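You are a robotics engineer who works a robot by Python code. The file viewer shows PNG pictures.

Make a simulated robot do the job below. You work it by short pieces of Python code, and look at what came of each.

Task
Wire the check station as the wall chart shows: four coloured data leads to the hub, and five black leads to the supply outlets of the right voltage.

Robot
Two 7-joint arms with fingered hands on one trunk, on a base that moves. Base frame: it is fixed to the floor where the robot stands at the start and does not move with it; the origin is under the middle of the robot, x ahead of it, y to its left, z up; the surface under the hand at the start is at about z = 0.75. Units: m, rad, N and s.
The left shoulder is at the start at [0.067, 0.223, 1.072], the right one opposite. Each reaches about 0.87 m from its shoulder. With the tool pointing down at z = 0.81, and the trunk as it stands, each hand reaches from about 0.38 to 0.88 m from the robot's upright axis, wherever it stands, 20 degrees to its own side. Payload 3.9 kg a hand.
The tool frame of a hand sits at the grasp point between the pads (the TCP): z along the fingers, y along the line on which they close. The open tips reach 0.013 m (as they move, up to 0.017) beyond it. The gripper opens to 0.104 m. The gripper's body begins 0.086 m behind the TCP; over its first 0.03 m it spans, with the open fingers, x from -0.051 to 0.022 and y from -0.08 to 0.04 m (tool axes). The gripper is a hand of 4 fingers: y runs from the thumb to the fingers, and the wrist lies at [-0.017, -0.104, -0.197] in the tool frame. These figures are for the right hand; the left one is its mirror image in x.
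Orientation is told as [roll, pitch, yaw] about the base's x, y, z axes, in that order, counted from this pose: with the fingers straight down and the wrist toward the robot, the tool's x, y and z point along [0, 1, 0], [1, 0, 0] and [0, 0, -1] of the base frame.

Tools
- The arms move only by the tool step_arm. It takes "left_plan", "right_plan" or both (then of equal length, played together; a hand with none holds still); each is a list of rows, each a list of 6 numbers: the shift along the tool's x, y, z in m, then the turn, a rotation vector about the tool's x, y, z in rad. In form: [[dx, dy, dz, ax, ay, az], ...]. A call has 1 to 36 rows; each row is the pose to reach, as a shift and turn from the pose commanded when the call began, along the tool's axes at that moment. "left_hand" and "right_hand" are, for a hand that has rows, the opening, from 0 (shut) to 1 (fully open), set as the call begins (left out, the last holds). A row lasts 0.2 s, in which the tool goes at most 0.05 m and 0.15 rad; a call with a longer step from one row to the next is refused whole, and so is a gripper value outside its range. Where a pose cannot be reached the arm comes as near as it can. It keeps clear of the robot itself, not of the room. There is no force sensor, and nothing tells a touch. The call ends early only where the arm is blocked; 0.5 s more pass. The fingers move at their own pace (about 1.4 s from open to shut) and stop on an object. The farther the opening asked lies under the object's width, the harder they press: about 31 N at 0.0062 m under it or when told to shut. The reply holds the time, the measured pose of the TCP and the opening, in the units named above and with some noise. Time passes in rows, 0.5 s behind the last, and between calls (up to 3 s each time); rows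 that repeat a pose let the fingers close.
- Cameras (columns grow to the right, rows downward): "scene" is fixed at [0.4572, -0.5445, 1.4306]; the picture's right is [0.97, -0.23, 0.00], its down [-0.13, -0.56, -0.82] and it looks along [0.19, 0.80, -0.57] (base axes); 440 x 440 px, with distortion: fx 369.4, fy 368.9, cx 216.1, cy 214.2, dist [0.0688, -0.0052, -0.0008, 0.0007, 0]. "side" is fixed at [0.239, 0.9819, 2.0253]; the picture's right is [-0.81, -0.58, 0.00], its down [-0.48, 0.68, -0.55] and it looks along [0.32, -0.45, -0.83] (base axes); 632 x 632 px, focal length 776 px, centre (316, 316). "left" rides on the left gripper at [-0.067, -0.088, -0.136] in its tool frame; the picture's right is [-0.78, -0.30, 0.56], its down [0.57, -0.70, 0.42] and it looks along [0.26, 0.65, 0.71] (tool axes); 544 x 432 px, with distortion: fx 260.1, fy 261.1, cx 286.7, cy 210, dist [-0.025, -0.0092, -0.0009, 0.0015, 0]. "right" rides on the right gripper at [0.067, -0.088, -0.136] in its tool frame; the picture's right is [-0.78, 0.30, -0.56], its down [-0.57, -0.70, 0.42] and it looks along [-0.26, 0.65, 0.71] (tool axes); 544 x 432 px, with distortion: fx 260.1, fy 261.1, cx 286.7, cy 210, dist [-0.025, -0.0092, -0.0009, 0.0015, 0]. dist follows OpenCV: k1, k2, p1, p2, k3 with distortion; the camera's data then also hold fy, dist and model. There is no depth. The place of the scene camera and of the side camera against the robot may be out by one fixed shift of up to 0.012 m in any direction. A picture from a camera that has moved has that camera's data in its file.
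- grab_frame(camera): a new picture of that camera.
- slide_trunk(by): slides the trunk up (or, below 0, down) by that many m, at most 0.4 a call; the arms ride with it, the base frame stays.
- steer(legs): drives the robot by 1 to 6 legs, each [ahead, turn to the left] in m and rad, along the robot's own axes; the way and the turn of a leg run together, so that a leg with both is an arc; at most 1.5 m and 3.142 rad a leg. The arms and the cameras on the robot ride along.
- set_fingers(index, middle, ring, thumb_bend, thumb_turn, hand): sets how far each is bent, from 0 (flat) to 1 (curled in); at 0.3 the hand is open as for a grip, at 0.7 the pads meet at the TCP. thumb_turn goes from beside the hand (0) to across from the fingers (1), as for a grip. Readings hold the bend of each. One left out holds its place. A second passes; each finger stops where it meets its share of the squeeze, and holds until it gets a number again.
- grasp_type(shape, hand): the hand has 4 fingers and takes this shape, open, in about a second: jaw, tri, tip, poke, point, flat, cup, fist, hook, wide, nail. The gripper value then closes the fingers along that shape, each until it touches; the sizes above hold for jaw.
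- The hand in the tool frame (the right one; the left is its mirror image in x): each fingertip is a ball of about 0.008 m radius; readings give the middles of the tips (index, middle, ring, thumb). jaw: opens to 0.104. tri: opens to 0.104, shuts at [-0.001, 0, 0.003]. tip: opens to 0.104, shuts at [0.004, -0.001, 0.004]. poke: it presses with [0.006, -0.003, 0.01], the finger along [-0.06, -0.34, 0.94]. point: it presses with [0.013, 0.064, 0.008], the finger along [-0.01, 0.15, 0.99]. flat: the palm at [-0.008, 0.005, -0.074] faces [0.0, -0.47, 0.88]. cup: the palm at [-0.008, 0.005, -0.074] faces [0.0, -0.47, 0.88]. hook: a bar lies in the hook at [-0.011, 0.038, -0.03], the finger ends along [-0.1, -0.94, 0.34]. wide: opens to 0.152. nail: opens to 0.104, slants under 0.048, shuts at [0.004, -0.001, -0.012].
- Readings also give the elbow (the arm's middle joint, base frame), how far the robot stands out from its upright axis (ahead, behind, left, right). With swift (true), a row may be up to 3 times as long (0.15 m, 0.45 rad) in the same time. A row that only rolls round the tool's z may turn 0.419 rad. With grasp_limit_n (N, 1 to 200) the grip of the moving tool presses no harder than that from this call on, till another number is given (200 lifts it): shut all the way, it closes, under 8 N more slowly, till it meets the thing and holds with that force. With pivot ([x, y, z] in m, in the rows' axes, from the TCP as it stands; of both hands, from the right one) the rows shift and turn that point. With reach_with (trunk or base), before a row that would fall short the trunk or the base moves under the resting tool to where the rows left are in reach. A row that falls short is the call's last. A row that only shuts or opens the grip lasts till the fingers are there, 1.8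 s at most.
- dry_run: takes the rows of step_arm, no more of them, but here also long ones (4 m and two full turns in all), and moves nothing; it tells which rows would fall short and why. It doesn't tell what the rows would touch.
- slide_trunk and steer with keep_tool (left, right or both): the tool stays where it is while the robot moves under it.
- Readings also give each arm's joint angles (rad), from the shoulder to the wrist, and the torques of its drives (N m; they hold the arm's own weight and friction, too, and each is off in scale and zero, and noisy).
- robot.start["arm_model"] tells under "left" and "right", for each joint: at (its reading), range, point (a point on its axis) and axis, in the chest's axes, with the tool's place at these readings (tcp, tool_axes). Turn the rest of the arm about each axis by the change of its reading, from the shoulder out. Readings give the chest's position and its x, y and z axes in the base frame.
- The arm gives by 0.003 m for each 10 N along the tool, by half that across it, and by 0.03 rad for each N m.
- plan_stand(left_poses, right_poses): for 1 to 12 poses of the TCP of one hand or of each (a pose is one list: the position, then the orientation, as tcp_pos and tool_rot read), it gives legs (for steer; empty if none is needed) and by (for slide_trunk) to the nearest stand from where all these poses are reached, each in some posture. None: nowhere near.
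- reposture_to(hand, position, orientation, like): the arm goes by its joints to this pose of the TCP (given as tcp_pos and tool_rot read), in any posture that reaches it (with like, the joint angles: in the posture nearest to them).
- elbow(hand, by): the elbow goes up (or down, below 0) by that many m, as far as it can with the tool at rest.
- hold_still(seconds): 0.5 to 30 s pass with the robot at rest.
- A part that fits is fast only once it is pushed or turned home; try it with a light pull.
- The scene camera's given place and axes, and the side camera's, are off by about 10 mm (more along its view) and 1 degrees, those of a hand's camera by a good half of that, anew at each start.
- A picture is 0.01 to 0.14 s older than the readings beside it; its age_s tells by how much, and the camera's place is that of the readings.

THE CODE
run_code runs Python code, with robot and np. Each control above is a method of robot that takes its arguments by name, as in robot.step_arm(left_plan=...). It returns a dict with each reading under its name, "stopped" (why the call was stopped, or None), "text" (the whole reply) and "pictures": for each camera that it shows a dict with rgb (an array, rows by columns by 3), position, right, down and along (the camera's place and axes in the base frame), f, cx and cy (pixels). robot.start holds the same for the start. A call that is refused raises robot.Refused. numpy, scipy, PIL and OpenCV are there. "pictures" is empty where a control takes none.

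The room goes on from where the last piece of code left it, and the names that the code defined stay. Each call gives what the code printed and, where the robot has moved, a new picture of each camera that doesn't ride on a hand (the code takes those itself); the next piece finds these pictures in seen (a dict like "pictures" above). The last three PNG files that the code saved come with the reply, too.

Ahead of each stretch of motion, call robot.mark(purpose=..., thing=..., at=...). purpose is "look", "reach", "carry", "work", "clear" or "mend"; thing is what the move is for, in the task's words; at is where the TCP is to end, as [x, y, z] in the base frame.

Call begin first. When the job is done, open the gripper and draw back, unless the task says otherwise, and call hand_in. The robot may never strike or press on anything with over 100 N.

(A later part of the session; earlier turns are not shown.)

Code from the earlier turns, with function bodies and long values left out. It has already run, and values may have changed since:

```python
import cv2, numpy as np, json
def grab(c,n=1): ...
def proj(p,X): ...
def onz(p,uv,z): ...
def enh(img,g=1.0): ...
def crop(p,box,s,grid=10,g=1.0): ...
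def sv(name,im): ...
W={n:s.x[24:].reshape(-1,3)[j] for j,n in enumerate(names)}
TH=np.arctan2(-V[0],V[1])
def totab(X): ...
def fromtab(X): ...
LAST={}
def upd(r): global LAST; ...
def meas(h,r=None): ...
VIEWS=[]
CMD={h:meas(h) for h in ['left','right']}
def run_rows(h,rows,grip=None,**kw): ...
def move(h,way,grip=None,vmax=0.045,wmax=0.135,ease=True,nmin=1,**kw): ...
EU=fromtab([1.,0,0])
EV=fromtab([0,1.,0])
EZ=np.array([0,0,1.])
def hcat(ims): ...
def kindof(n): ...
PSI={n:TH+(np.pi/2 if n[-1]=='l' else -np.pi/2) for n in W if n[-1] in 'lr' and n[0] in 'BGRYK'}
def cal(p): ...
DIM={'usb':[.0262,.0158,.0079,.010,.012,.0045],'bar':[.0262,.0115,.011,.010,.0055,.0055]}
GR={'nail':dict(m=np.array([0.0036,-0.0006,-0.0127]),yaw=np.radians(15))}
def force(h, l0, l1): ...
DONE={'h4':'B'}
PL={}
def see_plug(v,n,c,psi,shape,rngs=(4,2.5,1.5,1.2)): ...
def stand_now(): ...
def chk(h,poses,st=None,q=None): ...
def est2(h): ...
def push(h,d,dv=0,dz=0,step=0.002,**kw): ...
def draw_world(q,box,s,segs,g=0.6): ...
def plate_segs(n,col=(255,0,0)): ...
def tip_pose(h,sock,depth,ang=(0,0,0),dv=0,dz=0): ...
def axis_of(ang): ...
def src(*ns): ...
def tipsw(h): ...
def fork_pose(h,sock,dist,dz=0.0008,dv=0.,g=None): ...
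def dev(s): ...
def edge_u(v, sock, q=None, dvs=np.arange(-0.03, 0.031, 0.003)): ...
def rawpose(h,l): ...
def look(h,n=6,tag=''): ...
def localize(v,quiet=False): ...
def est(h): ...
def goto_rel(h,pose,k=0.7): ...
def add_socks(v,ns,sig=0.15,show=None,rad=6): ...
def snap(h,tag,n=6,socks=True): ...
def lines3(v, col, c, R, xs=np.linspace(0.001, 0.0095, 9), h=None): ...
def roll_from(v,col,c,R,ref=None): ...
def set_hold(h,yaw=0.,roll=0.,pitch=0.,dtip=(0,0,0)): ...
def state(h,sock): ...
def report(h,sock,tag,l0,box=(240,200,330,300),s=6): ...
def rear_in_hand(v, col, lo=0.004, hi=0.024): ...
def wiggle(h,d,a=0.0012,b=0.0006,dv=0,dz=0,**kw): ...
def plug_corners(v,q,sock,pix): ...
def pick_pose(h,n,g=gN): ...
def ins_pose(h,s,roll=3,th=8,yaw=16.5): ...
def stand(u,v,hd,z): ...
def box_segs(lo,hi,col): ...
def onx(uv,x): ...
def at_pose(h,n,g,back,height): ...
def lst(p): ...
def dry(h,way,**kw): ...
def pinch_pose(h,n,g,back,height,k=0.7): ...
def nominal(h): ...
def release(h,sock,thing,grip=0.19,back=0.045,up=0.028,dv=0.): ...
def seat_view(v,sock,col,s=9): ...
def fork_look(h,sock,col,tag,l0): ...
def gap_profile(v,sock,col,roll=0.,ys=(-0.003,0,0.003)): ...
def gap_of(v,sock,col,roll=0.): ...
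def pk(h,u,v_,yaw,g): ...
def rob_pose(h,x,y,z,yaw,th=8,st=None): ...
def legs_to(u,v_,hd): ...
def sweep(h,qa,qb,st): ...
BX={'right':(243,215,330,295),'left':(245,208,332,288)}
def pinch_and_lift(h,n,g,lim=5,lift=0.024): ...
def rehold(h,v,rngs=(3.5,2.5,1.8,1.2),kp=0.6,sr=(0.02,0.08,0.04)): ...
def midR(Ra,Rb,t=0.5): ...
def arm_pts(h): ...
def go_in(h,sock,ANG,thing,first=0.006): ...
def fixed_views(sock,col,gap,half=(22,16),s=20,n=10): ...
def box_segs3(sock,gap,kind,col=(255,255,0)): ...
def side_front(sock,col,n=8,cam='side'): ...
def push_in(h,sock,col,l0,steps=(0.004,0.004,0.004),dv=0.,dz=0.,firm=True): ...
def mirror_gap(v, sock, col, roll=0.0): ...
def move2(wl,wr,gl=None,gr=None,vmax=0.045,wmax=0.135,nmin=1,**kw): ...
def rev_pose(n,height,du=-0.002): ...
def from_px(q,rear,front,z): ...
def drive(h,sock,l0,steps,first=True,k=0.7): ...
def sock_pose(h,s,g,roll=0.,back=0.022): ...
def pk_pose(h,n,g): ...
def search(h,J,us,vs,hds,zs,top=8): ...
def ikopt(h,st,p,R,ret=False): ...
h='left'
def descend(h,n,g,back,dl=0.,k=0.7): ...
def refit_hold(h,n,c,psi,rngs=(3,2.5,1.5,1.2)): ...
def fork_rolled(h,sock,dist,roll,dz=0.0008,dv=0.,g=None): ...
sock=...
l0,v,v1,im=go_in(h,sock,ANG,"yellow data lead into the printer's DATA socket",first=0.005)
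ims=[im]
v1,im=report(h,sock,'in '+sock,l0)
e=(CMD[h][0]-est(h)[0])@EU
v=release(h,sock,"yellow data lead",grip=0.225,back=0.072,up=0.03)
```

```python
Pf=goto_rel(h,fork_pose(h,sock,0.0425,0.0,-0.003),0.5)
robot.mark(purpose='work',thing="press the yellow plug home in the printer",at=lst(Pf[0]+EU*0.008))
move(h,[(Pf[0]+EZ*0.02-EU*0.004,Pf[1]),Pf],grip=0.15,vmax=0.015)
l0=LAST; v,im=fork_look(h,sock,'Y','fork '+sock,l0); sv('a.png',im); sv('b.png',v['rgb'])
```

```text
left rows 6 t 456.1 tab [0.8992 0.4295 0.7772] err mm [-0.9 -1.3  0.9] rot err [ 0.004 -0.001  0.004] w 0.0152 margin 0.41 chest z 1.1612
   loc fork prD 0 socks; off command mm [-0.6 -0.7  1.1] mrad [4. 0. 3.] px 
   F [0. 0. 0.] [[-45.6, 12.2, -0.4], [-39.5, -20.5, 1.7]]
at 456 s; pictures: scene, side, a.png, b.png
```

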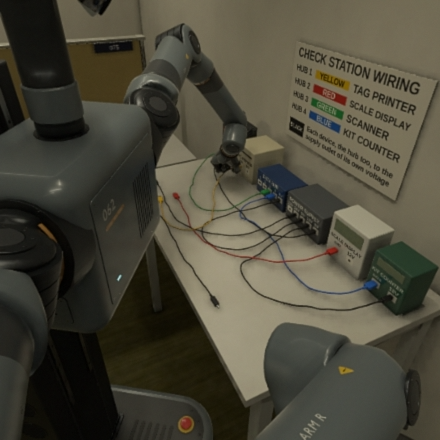

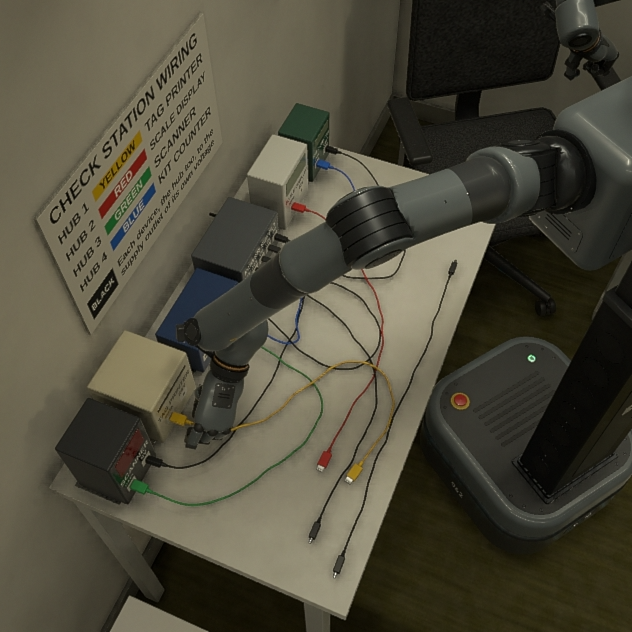

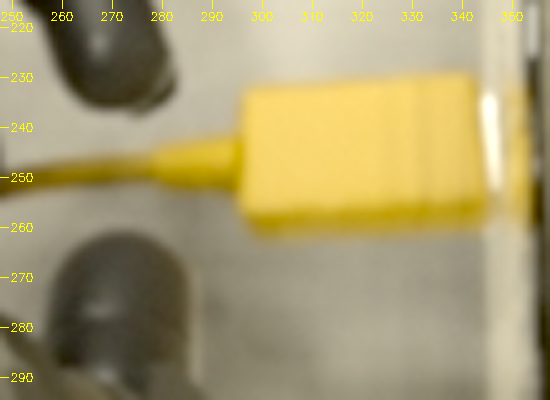

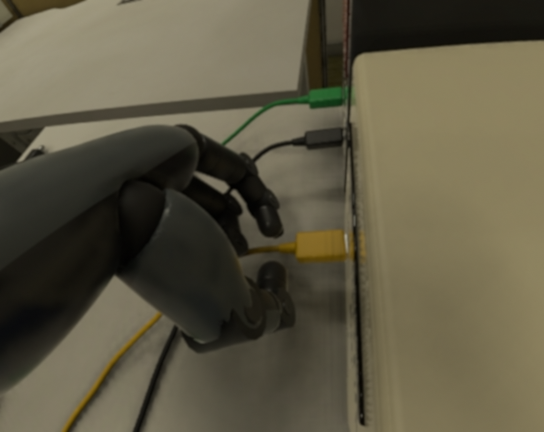

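```python
p0,Ra=CMD[h]
move(h,[(p0+EU*0.001,Ra),(p0+EV*0.0012+EU*0.0155,Ra)],grip=0.05,vmax=0.0028,ease=False)
v,im=fork_look(h,sock,'Y','fork '+sock,l0); sv('a.png',im)
```

```text
left rows 6 t 457.7 tab [0.9075 0.4334 0.7777] err mm [-8.1  1.4  1.4] rot err [0.008 0.006 0.013] w 0.0035 margin 0.41 chest z 1.1617
   loc fork prD 0 socks; off command mm [-9.   3.2  1.9] mrad [ 9.  5. 11.] px 
   F [ -8.9   5.1 -10.2] [[-35.5, 10.0, 2.3], [-35.7, -7.4, 2.4]]
at 458 s; pictures: scene, side, a.png
```

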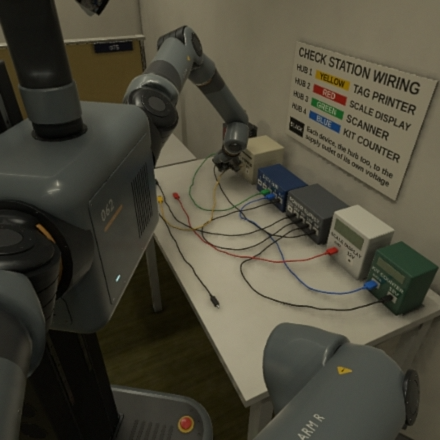

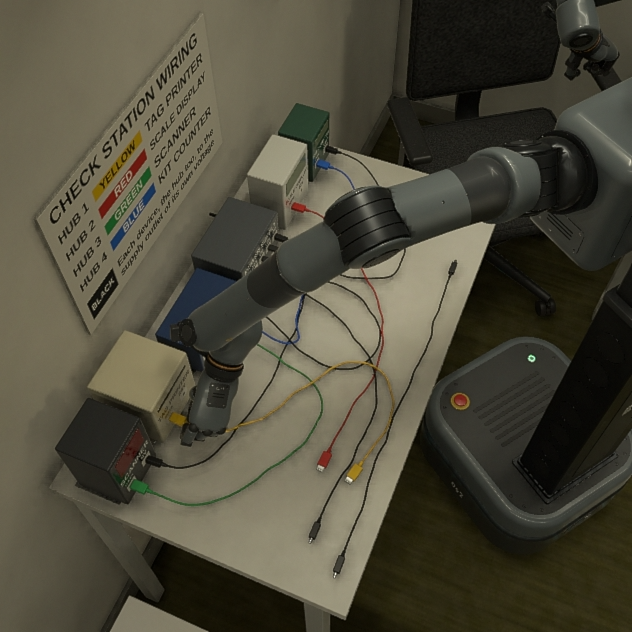

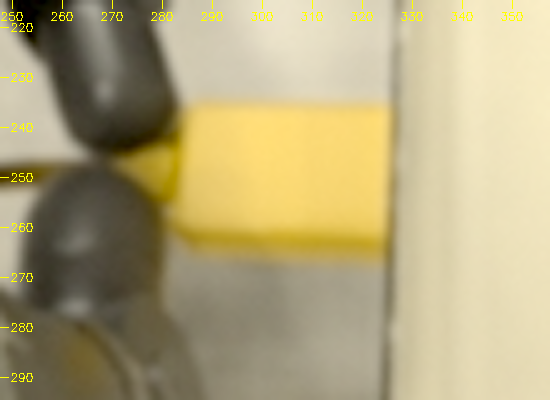

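```python
push(h,0.003,dv=-0.0012,dz=-0.001,step=0.0018); v,im=fork_look(h,sock,'Y','fork '+sock,l0)
p0,Ra=CMD[h]; robot.mark(purpose='clear',thing='yellow data lead',at=lst(p0-EU*0.05+EZ*0.035))
e=(CMD[h][0]-est(h)[0])@EU
push(h,-e-0.0015,dv=0.002,step=0.004)
p0,Ra=CMD[h]; run_rows(h,[[0.]*6],grip=0.2)
move(h,[(p0-EU*0.006+EZ*0.018,Ra),(p0-EU*0.035+EZ*0.035,Ra)],vmax=0.02)
v=snap(h,'after '+sock); mirror_gap(v,sock,'Y'); gap_of(v,sock,'Y'); mirror_gap(v,'scD','G'); mirror_gap(v,'scP','K'); sv('a.png',seat_view(v,sock,'Y')); sv('b.png',v['rgb'])
ps=grab('side',10); qs=cal(dict(ps,cam='side',hand=None)); sv('c.png',crop(qs,(295,420,405,590),6,10,0.7))
```

```text
left rows 2 t 458.6 tab [0.9075 0.4338 0.7782] err mm [-11.1   3.    2.9] rot err [0.01  0.004 0.011] w 0.004 margin 0.41 chest z 1.1614
   loc fork prD 0 socks; off command mm [-11.6   2.5   2.9] mrad [10.  5. 12.] px 
   F [-13.    4.1  -7.6] [[-36.1, 9.0, 2.2], [-34.2, -10.5, 1.1]]
left rows 4 t 459.9 tab [0.9047 0.4315 0.7755] err mm [-0.8 -1.3  0.2] rot err [ 0.004 -0.001  0.001] w 0.0029 margin 0.42 chest z 1.1615
left rows 1 t 460.8 tab [0.9045 0.4315 0.7758] err mm [-1.  -1.4  0.5] rot err [0.004 0.    0.001] w 0.0203 margin 0.42 chest z 1.1615
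left rows 4 t 461.9 tab [0.8717 0.4318 0.8109] err mm [ 1.2 -1.1  0.6] rot err [ 0.008 -0.001  0.003] w 0.0203 margin 0.43 chest z 1.1615
    prP [ 2.1 -1.3]
   loc after prD 1 socks; off command mm [-0.8 -0.7  1. ] mrad [ 6. -1.  2.] px 0.11
   prD: front 1.2 mirror -2.8 view 11.8 deg -> gap 1.48
   prD front 1.0 rear 28.0
   scD: front 0.9 mirror -2.6 view 11.8 deg -> gap 1.23
   scP: front 1.1 mirror -1.4 view 11.8 deg -> gap 0.88
at 462 s; pictures: scene, side, a.png, b.png, c.png
```

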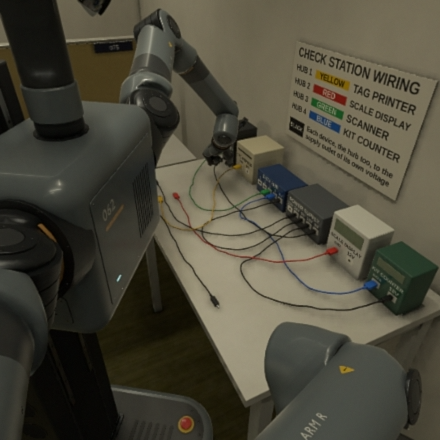

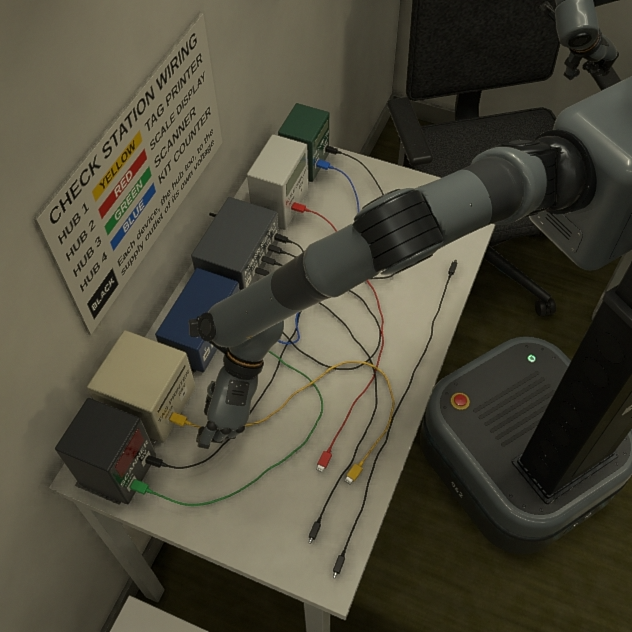

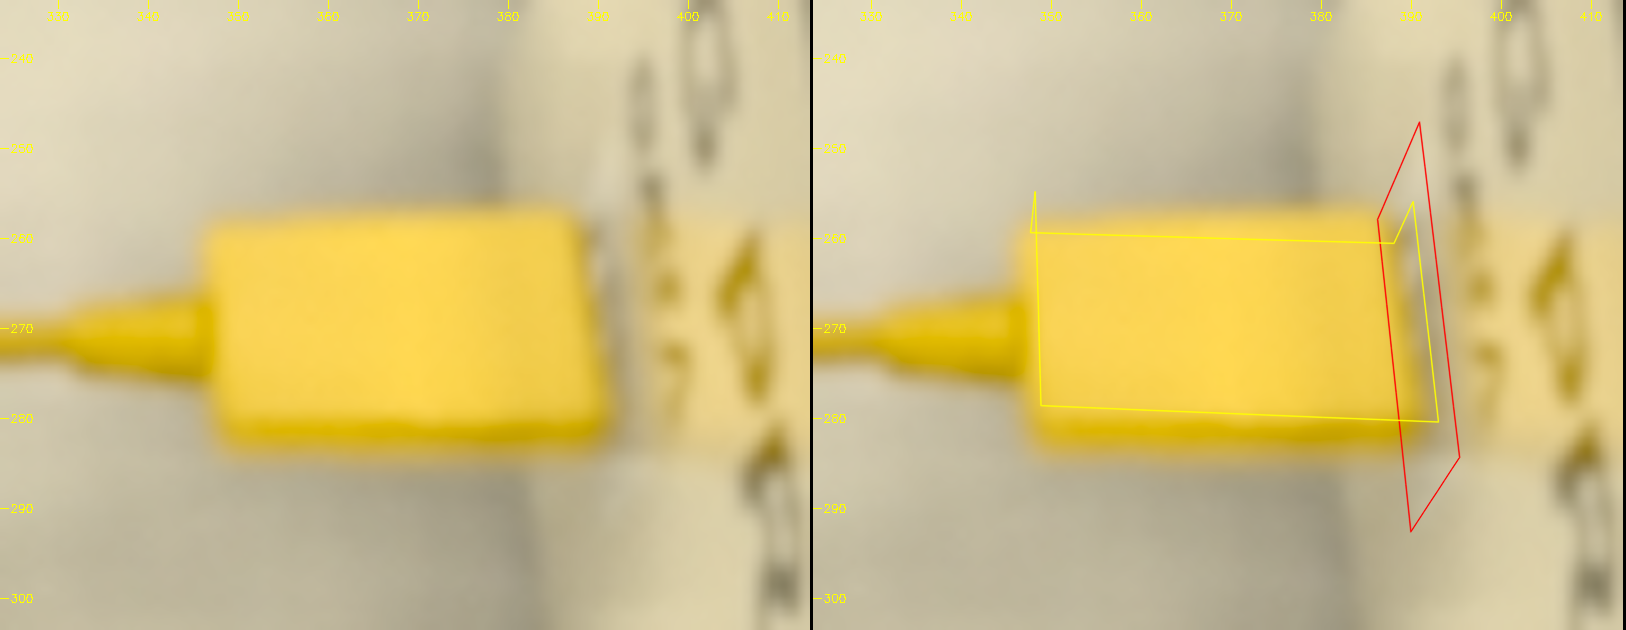

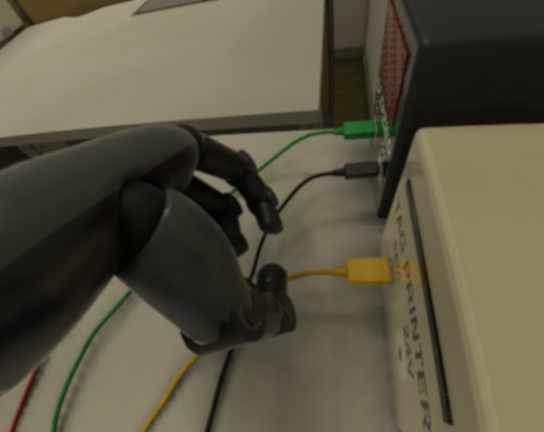

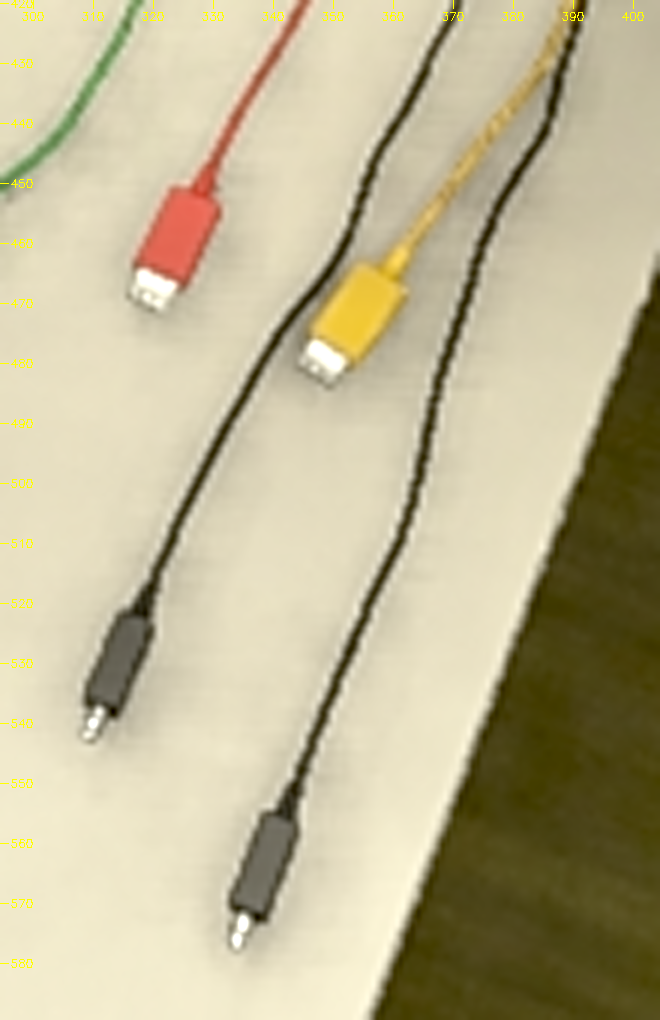

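```python
def rect_view(v,sock,col,zt=None,s=40):
    # top view of the plug's front, on the plane of its top face
    q=cal(v); dm=DIM[kindof(col)]; gs=np.arange(0.012,-0.008,-0.001/s); ys=np.arange(0.012,-0.012,-0.001/s)
    X=W[sock]+EZ*dm[2]/2-EU*gs[None,:,None]+EV*ys[:,None,None]; uv=proj(q,X.reshape(-1,3)).reshape(len(ys),len(gs),2).astype(np.float32)
    im=cv2.remap(v['flt'].astype(np.float32),uv[...,0],uv[...,1],cv2.INTER_CUBIC); im=enh(im,0.7).copy()
    for k in range(-8,12): x=int((12-k)*s); cv2.line(im,(x,0),(x,25 if k else 80),(0,0,255),1)
    return im
vs_=[x for x in VIEWS if x['tag'] in ('after sdD','after prD')]
print([x['tag'] for x in vs_])
sv('a.png',hcat([rect_view(x,x['tag'][-3:],'R',s=22) for x in vs_]))
```

```text
['after sdD', 'after sdD', 'after prD', 'after prD']
at 462 s; pictures: a.png
```

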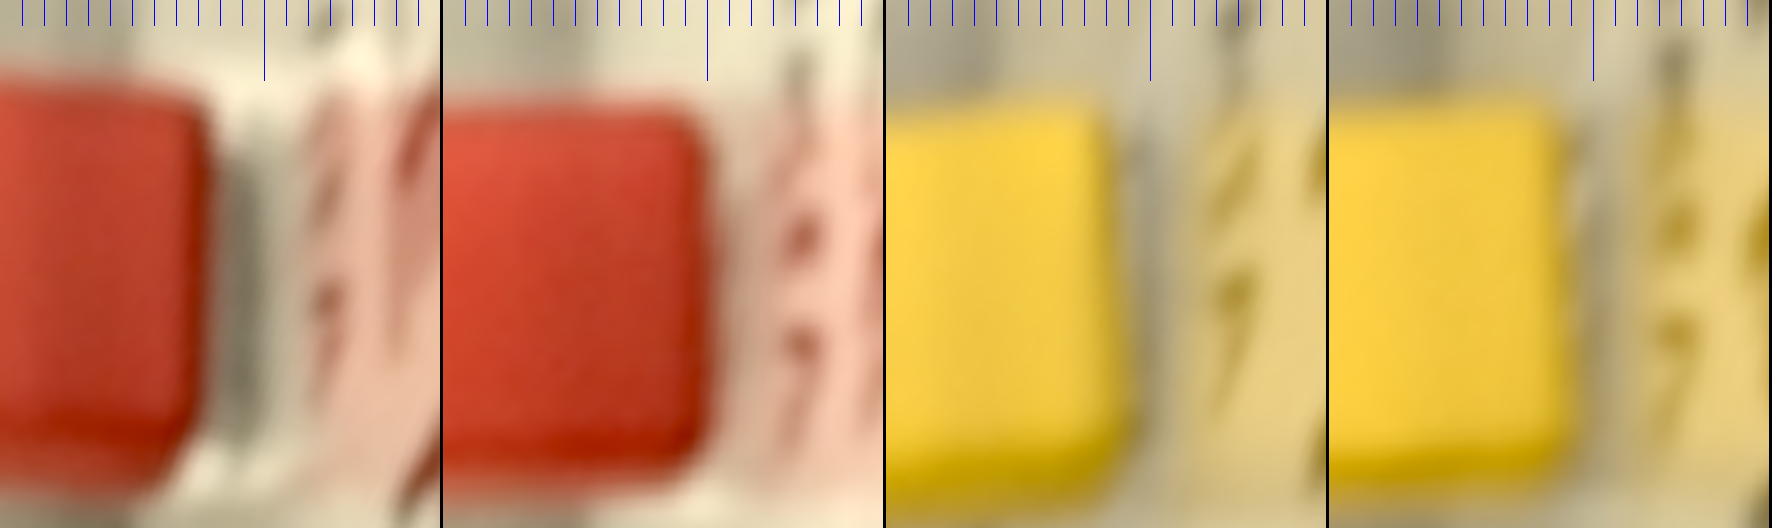

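```python
n='K5r'; g=dict(GR['bar'],th=np.radians(12)); PL[n]=(W[n].copy(),PSI[n]); Pk=at_pose(h,n,g,0.009,0.028); p0,Ra=CMD[h]
for way in ([(fromtab([0.83,0.28,0.855]),midR(Ra,Pk[1],0.1)),(fromtab([0.78,-0.02,0.845]),midR(Ra,Pk[1],0.45)),(fromtab([0.66,-0.10,0.80]),midR(Ra,Pk[1],0.85)),(Pk[0]+EZ*0.008+EU*0.012,Pk[1]),Pk],):
    print(chk(h,way)); r=dry(h,way+[at_pose(h,n,g,0.009,0.007)])
print(LAST['left_joint angles'])
```

```text
[0.24, 0.11, 0.09, 0.1, 0.13]
dry: left hand would fall short: row 17, 18, 19, 20 (row 17: the arm would meet the robot's body; short by 0.01 m and 0.035 rad; another posture of the arm reaches the last pose; with reach_with the robot looks for a place from which the rows are in reach) | left fingertips at the last pose, as now bent (base frame): [[0.607, 0.054, 0.757], [0.576, 0.067, 0.786], [0.562, 0.082, 0.79], [0.572, 0.043, 0.75
[0.995, 2.138, -2.073, 1.541, -1.852, 0.726, -0.445]
at 462 s; pictures: scene, side
```

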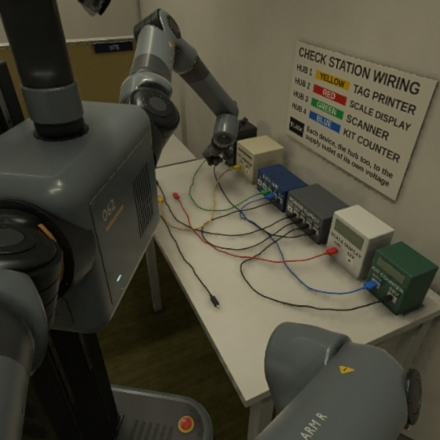

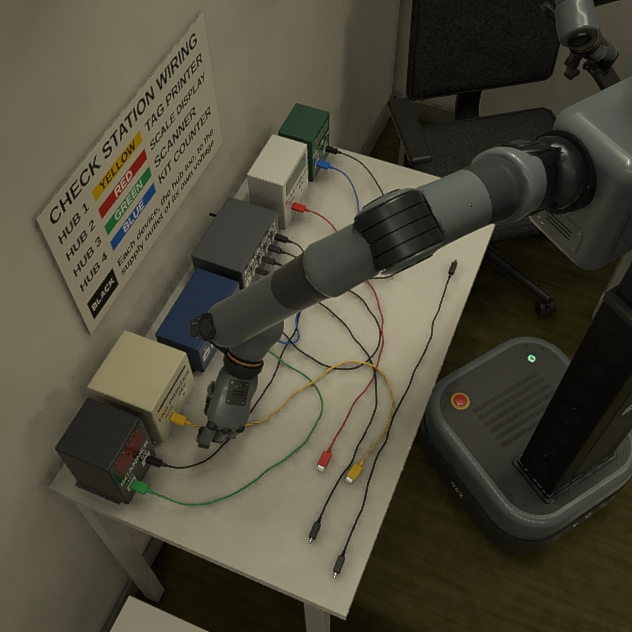

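```python
st=stand_now()
for bk in (0.06,0.09,0.12,0.15):
    s_=st.copy(); s_[:2]-=bk*np.array([np.cos(st[2]),np.sin(st[2])])
    print(bk,np.round(totab(np.r_[s_[:2],0]),3),ikopt('left',s_,*at_pose(h,n,g,0.009,0.028)),[ikopt('left',s_,*(lambda P:(P[0]+EU*0.012,P[1]))(sock_pose('left','sdP',g,rl))) for rl in (0,-4,-8)],ikopt('left',s_,*(lambda P:(P[0]+EU*0.015,P[1]))(fork_pose('left','sdP',0.041,g=GR['forkb']))))
```

```text
0.06 [ 0.255 -0.064  0.   ] 0.16 [0.44, 0.5, 0.55] 0.57
0.09 [ 0.23  -0.046  0.   ] 0.19 [0.39, 0.46, 0.51] 0.58
0.12 [ 0.206 -0.029  0.   ] 0.22 [-1, -1, 0.27] 0.56
0.15 [ 0.181 -0.012  0.   ] 0.27 [-1, -1, -1] 0.38
at 462 s; pictures: none, as the robot has not moved
```

```python
robot.mark(purpose='reach',thing='black lead for the scale, right plug',at=lst(Pk[0]))
r=upd(robot.steer(legs=[[-0.085,0.]])); print(r['stopped'])
for hh in ('left','right'): CMD[hh]=meas(hh)
p0,Ra=CMD[h]; print(np.round(totab(p0),3))
way=[(fromtab([0.785,0.30,0.855]),midR(Ra,Pk[1],0.1)),(fromtab([0.76,0.0,0.845]),midR(Ra,Pk[1],0.45)),(fromtab([0.66,-0.09,0.80]),midR(Ra,Pk[1],0.85)),(Pk[0]+EZ*0.008+EU*0.012,Pk[1]),Pk]
print(chk(h,way)); r=dry(h,way+[at_pose(h,n,g,0.009,0.007)])
if 'every row' in r['text']:
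    move(h,way,grip=0.2)
    v=snap(h,'over '+n); c,psi,im=see_plug(v,n,*PL[n],'nail',rngs=(6,4,2.5,1.5,1.2)); sv('a.png',im); sv('b.png',v['rgb'])
```

```text
None
[0.802 0.481 0.811]
[0.32, 0.28, 0.19, 0.15, 0.18]
dry: every row is in reach | left fingertips at the last pose, as now bent (base frame): [[0.605, 0.055, 0.757], [0.574, 0.068, 0.786], [0.56, 0.083, 0.789], [0.569, 0.044, 0.756]]
left rows 20 t 468.0 tab [ 0.5839 -0.083   0.7642] err mm [-1.2 -1.  -0.5] rot err [-0.001 -0.003 -0.004] w 0.0203 margin 0.1 chest z 1.1628
   loc over K5r 0 socks; off command mm [-2.  -0.3 -0.2] mrad [-1. -3. -4.] px 
   plug K5r [ 0.5834 -0.0922  0.7553] moved [-0.2  0.7] yaw -89.0 (73, 0.06, [0.6, -0.5]) tips [[-9.1, 17.3, 22.7], [-7.3, -19.9, 22.3]]
at 468 s; pictures: scene, side, a.png, b.png
```

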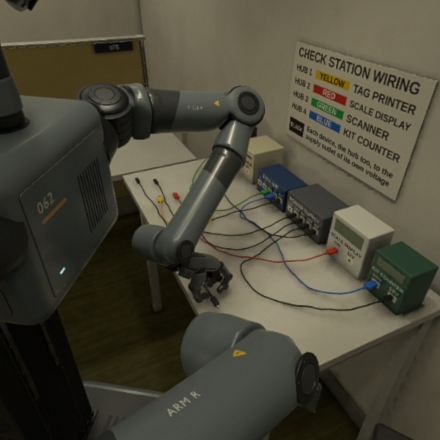

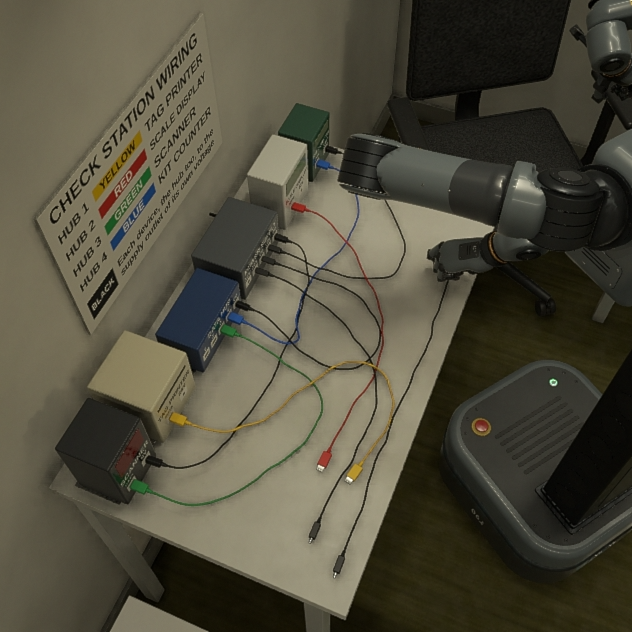

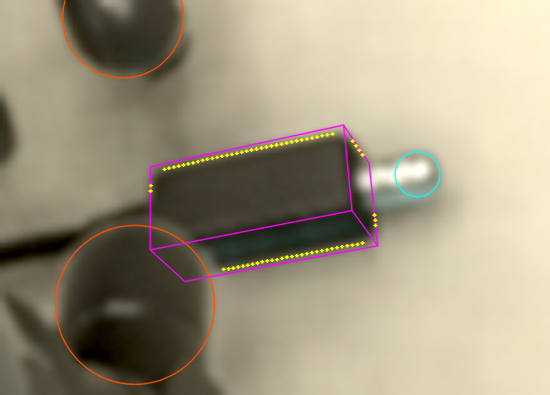

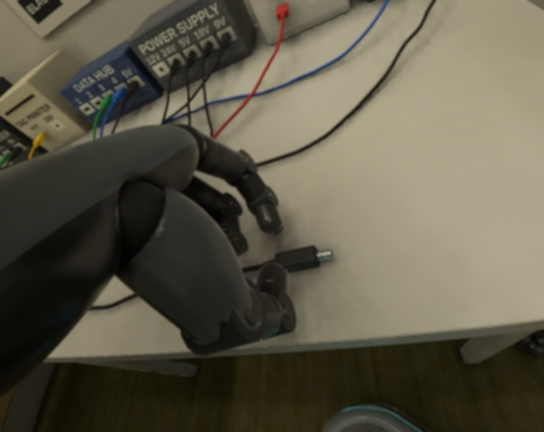

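```python
g=dict(g,press=0.0082)
v,T=descend(h,n,g,0.0085,dl=-0.0005,k=0.6)
if T[:,2].max()<0.0075:
    im=pinch_and_lift(h,n,g); sv('a.png',im)
    sock='sdP'; ANG=(0,0,-4)
    Pe=tip_pose(h,sock,-0.065,ANG,dz=0.002); p0,Ra=CMD[h]; Re=Pe[1]
    way=[(fromtab([0.66,-0.10,0.83]),midR(Ra,Re,0.3)),(fromtab([0.77,-0.14,0.85]),midR(Ra,Re,0.75)),(fromtab([0.825,-0.145,0.815]),Re),Pe]
    print(chk(h,way+[tip_pose(h,sock,0.014,ANG),tip_pose(h,sock,0.022,ANG)])); dry(h,way+[tip_pose(h,sock,0.022,ANG)])
else: sv('a.png',crop(v,BX[h],6,10,0.6)); sv('b.png',v['rgb'])
```

```text
left rows 4 t 468.9 tab [ 0.5836 -0.0824  0.7452] err mm [-1.8 -0.9  0.2] rot err [-0.001  0.001 -0.001] w 0.0206 margin 0.16 chest z 1.1602
   loc down K5r 0 socks; off command mm [-1.9 -0.8  0.6] mrad [1. 2. 1.] px 
   plug K5r [ 0.5832 -0.0932  0.7553] moved [-0.3 -1. ] yaw -89.8 (80, 0.05, [0.5, -0.7]) tips [[-10.7, 18.0, 3.7], [-8.1, -18.6, 3.8]]
left rows 1 t 470.0 tab [ 0.5836 -0.0806  0.7442] err mm [-1.8  1.  -0.8] rot err [-0.001  0.001 -0.001] w 0.0094 margin 0.16 chest z 1.1601
   loc pinch K5r 0 socks; off command mm [-1.6  0.3  0.2] mrad [0. 3. 0.] px 
   plug K5r [ 0.5823 -0.0926  0.7553] moved [-0.9  0.6] yaw -89.6 (50, 0.03, [-0.0, -0.5]) tips [[-9.5, 11.4, 2.7], [-8.3, -13.8, 4.1]]
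pinch K5r shift mm [-0.34  0.01  0.01] rot deg [0.1 0.2 0.1] dim [ 0.2 -1. ] [(51, 0.03)] tip moved [-0.35  0.04 -0.09]
left rows 4 t 471.3 tab [ 0.5834 -0.0815  0.7675] err mm [-2.   0.1 -1.5] rot err [-0.001  0.001 -0.001] w 0.0071 margin 0.11 chest z 1.1634
   loc lift K5r 0 socks; off command mm [-2.1  0.  -1.3] mrad [0. 2. 1.] px 
lift K5r shift mm [ 0.05 -0.53 -0.07] rot deg [ 0.   1.4 -0.3] dim [-0.1 -1.2] [(50, 0.05)] tip moved [-0.04 -0.72 -0.84]
   in hand: pinch moved [ 0.34 -0.56 -0.05] tip turned [ 0.   -0.27 -0.57] fit rpy [-0.   1.2 -0.4]
   tips [[-7.5, 8.7, -11.5], [-1.1, -15.6, -14.3]] [[-8.2, 8.8, -10.5], [-0.1, -14.7, -12.7]]
[0.26, 0.41, 0.38, 0.41, 0.39, 0.39]
dry: every row is in reach | left fingertips at the last pose, as now bent (base frame): [[0.934, 0.082, 0.791], [0.916, 0.059, 0.829], [0.9, 0.046, 0.832], [0.94, 0.057, 0.793]]
at 471 s; pictures: scene, side, a.png
```

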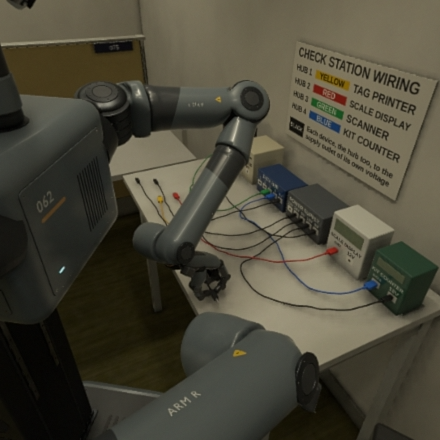

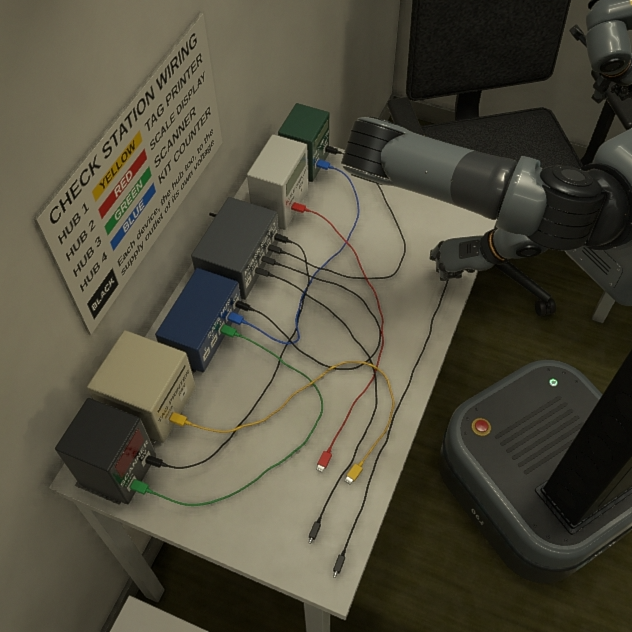

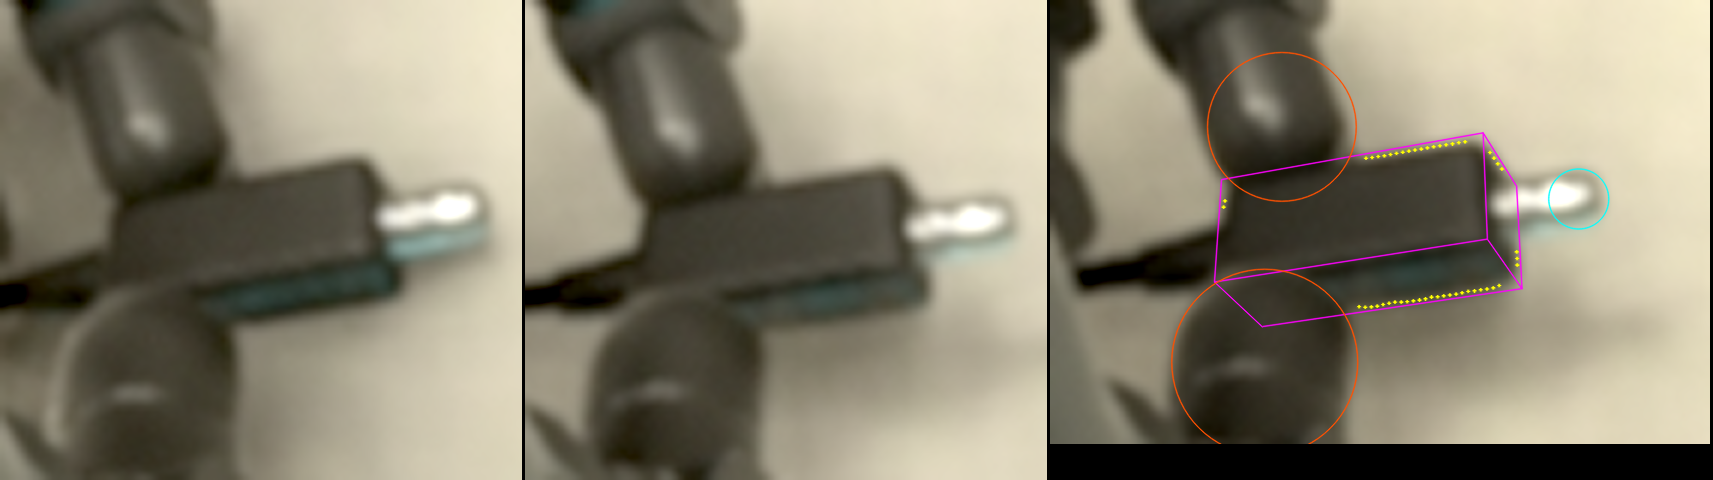

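```python
way=[(fromtab([0.63,-0.17,0.815]),midR(Ra,Re,0.15)),(fromtab([0.74,-0.19,0.845]),midR(Ra,Re,0.6)),(fromtab([0.82,-0.152,0.82]),Re),Pe]
print(chk(h,way)); r=dry(h,way,vmax=0.035)
if 'every row' in r['text']:
    robot.mark(purpose='carry',thing="scale's black lead to its 12V socket",at=lst(Pe[0]))
    move(h,way,grip=0,grasp_limit_n=14,vmax=0.035)
    v=snap(h,'before '+sock); im=rehold(h,v,kp=0.8,rngs=(5,3.5,2.5,1.8,1.2)); state(h,sock); sv('a.png',v['rgb']); sv('b.png',im); print(np.round(v['tips'][[0,3]]*1e3,1))
    q=cal(v); u_=proj(q,W[sock])[0].astype(int); box=(u_[0]-90,u_[1]-110,min(544,u_[0]+40),u_[1]+45)
    sv('c.png',hcat([crop(v,box,5,10,0.6),draw_world(q,box,5,plate_segs('sdD')+plate_segs('sdP'))]))
```

```text
[0.38, 0.44, 0.38, 0.41]
dry: every row is in reach | left fingertips at the last pose, as now bent (base frame): [[0.849, 0.062, 0.793], [0.831, 0.04, 0.831], [0.815, 0.027, 0.834], [0.855, 0.037, 0.795]]
left rows 16 t 475.0 tab [ 0.8388 -0.1417  0.7803] err mm [-2.1  0.3 -1.5] rot err [-0.002 -0.004  0.001] w 0.0058 margin 0.31 chest z 1.1633
    sdP [-0.6  1.1]
   loc before sdP 1 socks; off command mm [-2.1  1.4 -1.1] mrad [-1. -4.  1.] px 0.04
before sdP shift mm [-0.32 -0.09 -0.05] rot deg [ 0.  -2.   0.8] dim [-0.1 -1.2] [(51, 0.04)] tip moved [-0.24  0.34  1.07]
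   in hand: pinch moved [ 0.5  -0.68 -0.06] tip turned [0.   0.22 0.48] fit rpy [-0.  -1.1  0.2]
   tip depth -67.0 lat 1.84 up 2.09 rpy [-4.1 -2.1  1. ]
[[ -8.2   8.8 -10.5]
 [  0.3 -14.1 -12.2]]
at 475 s; pictures: scene, side, a.png, b.png, c.png
```

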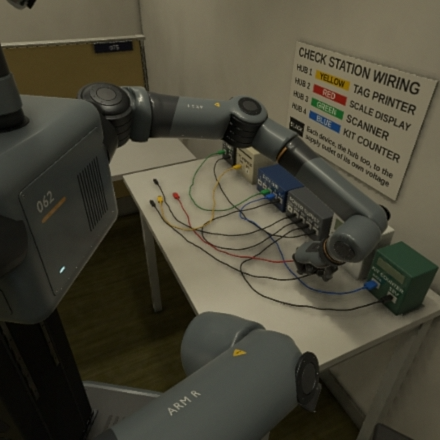

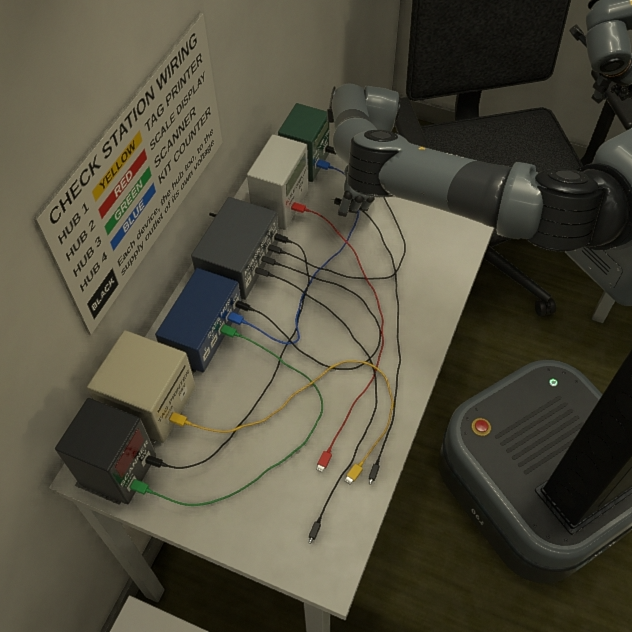

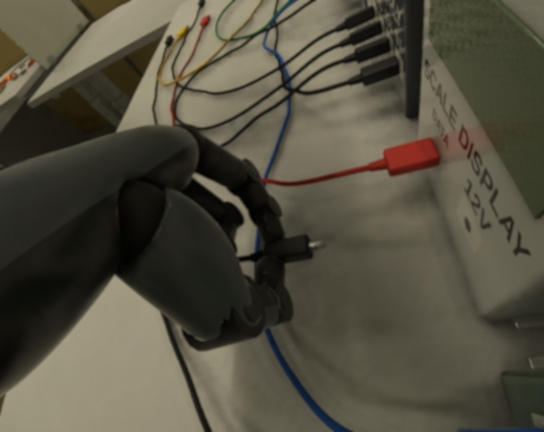

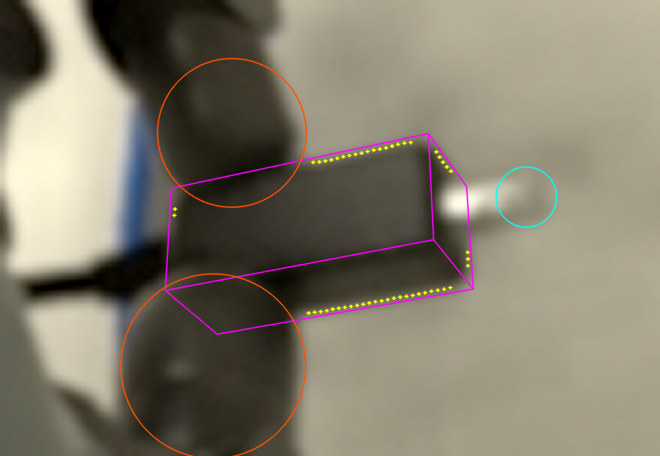

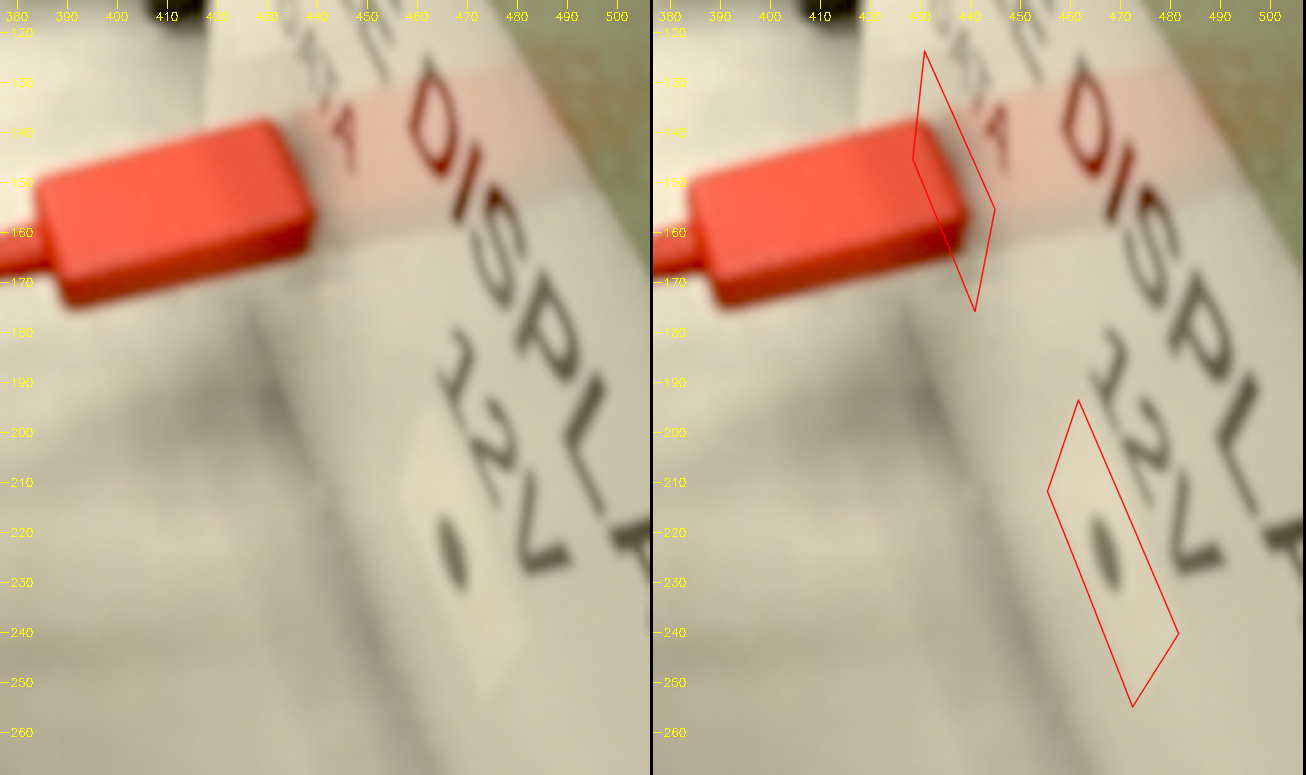

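```python
ps=grab('side',10); qs=cal(dict(ps,cam='side',hand=None)); sv('a.png',crop(qs,(305,345,415,505),7,10,0.7))
for nm,a,b in (('Yl',(357.5,465),(350.5,478)),('K5l',(376.5,465),(372.5,478))):
    c,psi=from_px(qs,a,b,0.756); print(nm,np.round(totab(c),3),round(np.degrees(psi-TH)))
print([np.round(totab(onz(qs,px,0.752)[0])[:2],3).tolist() for px in [(385,440),(394,410),(400,370),(398,320),(395,270),(385,235)]])
```

```text
Yl [0.61  0.394 0.756] 85
K5l [0.577 0.381 0.756] 94
[[0.581, 0.317], [0.586, 0.255], [0.603, 0.172], [0.644, 0.068], [0.69, -0.045], [0.74, -0.124]]
at 475 s; pictures: a.png
```

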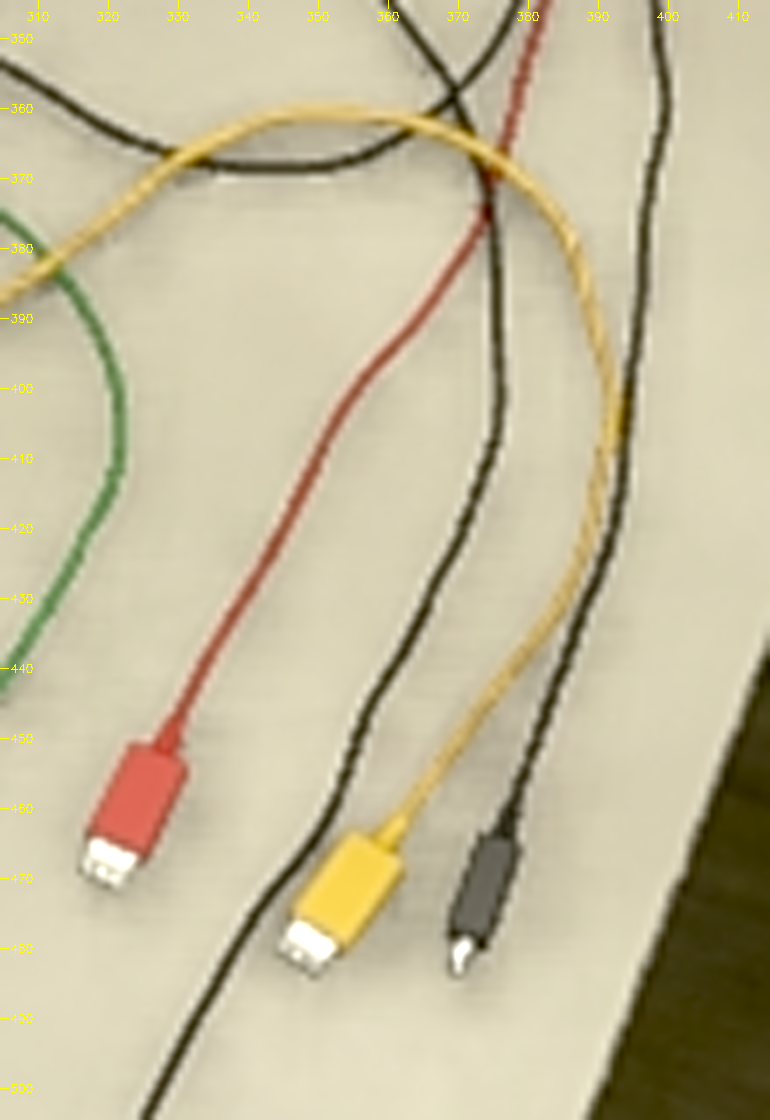

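```python
l0,v,v1,im=go_in(h,sock,ANG,"scale's black lead into its 12V socket",first=0.005); sv('a.png',im); print(np.round(totab(cal(v1)['position']),3))
```

```text
left rows 5 t 476.5 tab [ 0.9025 -0.1421  0.7808] err mm [-0.3  0.5  0.3] rot err [ 0.001 -0.006  0.001] w 0.0058 margin 0.32 chest z 1.1633
   loc at sdP 0 socks; off command mm [-1.6  0.7 -0.1] mrad [ 3. -6.  1.] px 
   tip depth -4.3 lat -0.14 up 0.60 rpy [-3.8 -0.2  0. ]
   elbow, wrist [[0.71, 0.014, 1.121], [0.879, -0.247, 0.976], [0.877, -0.215, 0.931]] [1.257, 0.707, -1.573, 0.78, -1.726, 1.688, -0.237]
left rows 4 t 477.9 tab [ 0.91   -0.1438  0.7797] err mm [-2.1 -1.2 -0.4] rot err [ 0.001 -0.006  0.001] w 0.0063 margin 0.33 chest z 1.1633
   loc in sdP 0 socks; off command mm [-2.9 -1.  -0.9] mrad [ 3. -6.  1.] px 
   F [-3.  -0.1  0.4] tips tool [[-8.2, 8.8, -10.5], [0.3, -14.1, -12.2]]
   tip depth 3.7 lat -1.70 up -0.51 rpy [-3.8 -0.2  0.1]
[ 0.972 -0.204  0.918]
at 478 s; pictures: scene, side, a.png
```

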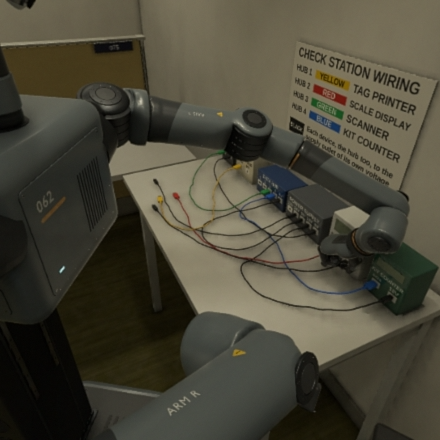

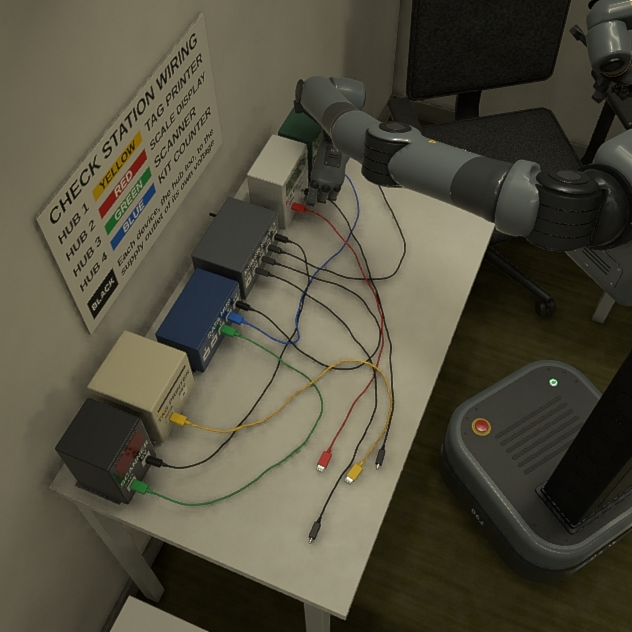

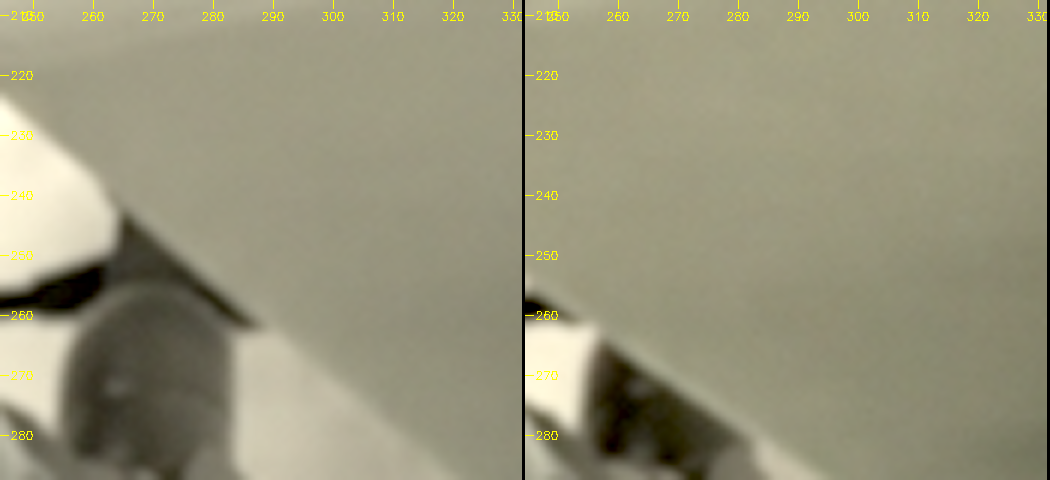

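```python
v1=drive(h,sock,l0,(0.004,0.004,0.004))
```

```text
tip depth 3.7 lat -1.70 up -0.51 rpy [-3.8 -0.2  0.1]
left rows 2 t 478.5 tab [ 0.9111 -0.1437  0.7793] err mm [-5.  -2.1 -1.2] rot err [ 0.001 -0.006  0.   ] w 0.005 margin 0.33 chest z 1.1649
   loc in sdP 0 socks; off command mm [-4.7 -1.5 -0.2] mrad [ 4. -5. -0.] px 
   F [-5.2 -1.2 -0.2] tips tool [[-8.2, 8.8, -10.5], [0.4, -13.0, -12.8]]
   tip depth 5.9 lat -1.27 up 0.52 rpy [-3.7 -0.2 -0. ]
left rows 2 t 479.2 tab [ 0.9145 -0.1422  0.7797] err mm [-5.6 -1.5 -0.4] rot err [ 0.001 -0.006  0.   ] w 0.0042 margin 0.33 chest z 1.1649
   loc in sdP 0 socks; off command mm [-5.6 -1.3 -0.3] mrad [ 3. -5. -0.] px 
   F [-7.4 -1.1  0.4] tips tool [[-7.6, 7.8, -11.3], [3.3, -13.5, -13.8]]
   tip depth 9.0 lat -0.24 up 0.10 rpy [-3.8 -0.1 -0. ]
left rows 2 t 480.1 tab [ 0.9193 -0.1403  0.7794] err mm [-4.8  0.2 -0.6] rot err [ 0.004 -0.006  0.001] w 0.0039 margin 0.33 chest z 1.1649
   loc in sdP 0 socks; off command mm [-5.6 -0.2 -0.1] mrad [ 4. -5.  0.] px 
   F [-6.6 -0.1  0.5] tips tool [[-7.7, 8.4, -11.6], [2.9, -11.1, -15.0]]
   tip depth 12.9 lat 1.05 up 0.14 rpy [-3.7 -0.1 -0. ]
at 480 s; pictures: scene, side
```

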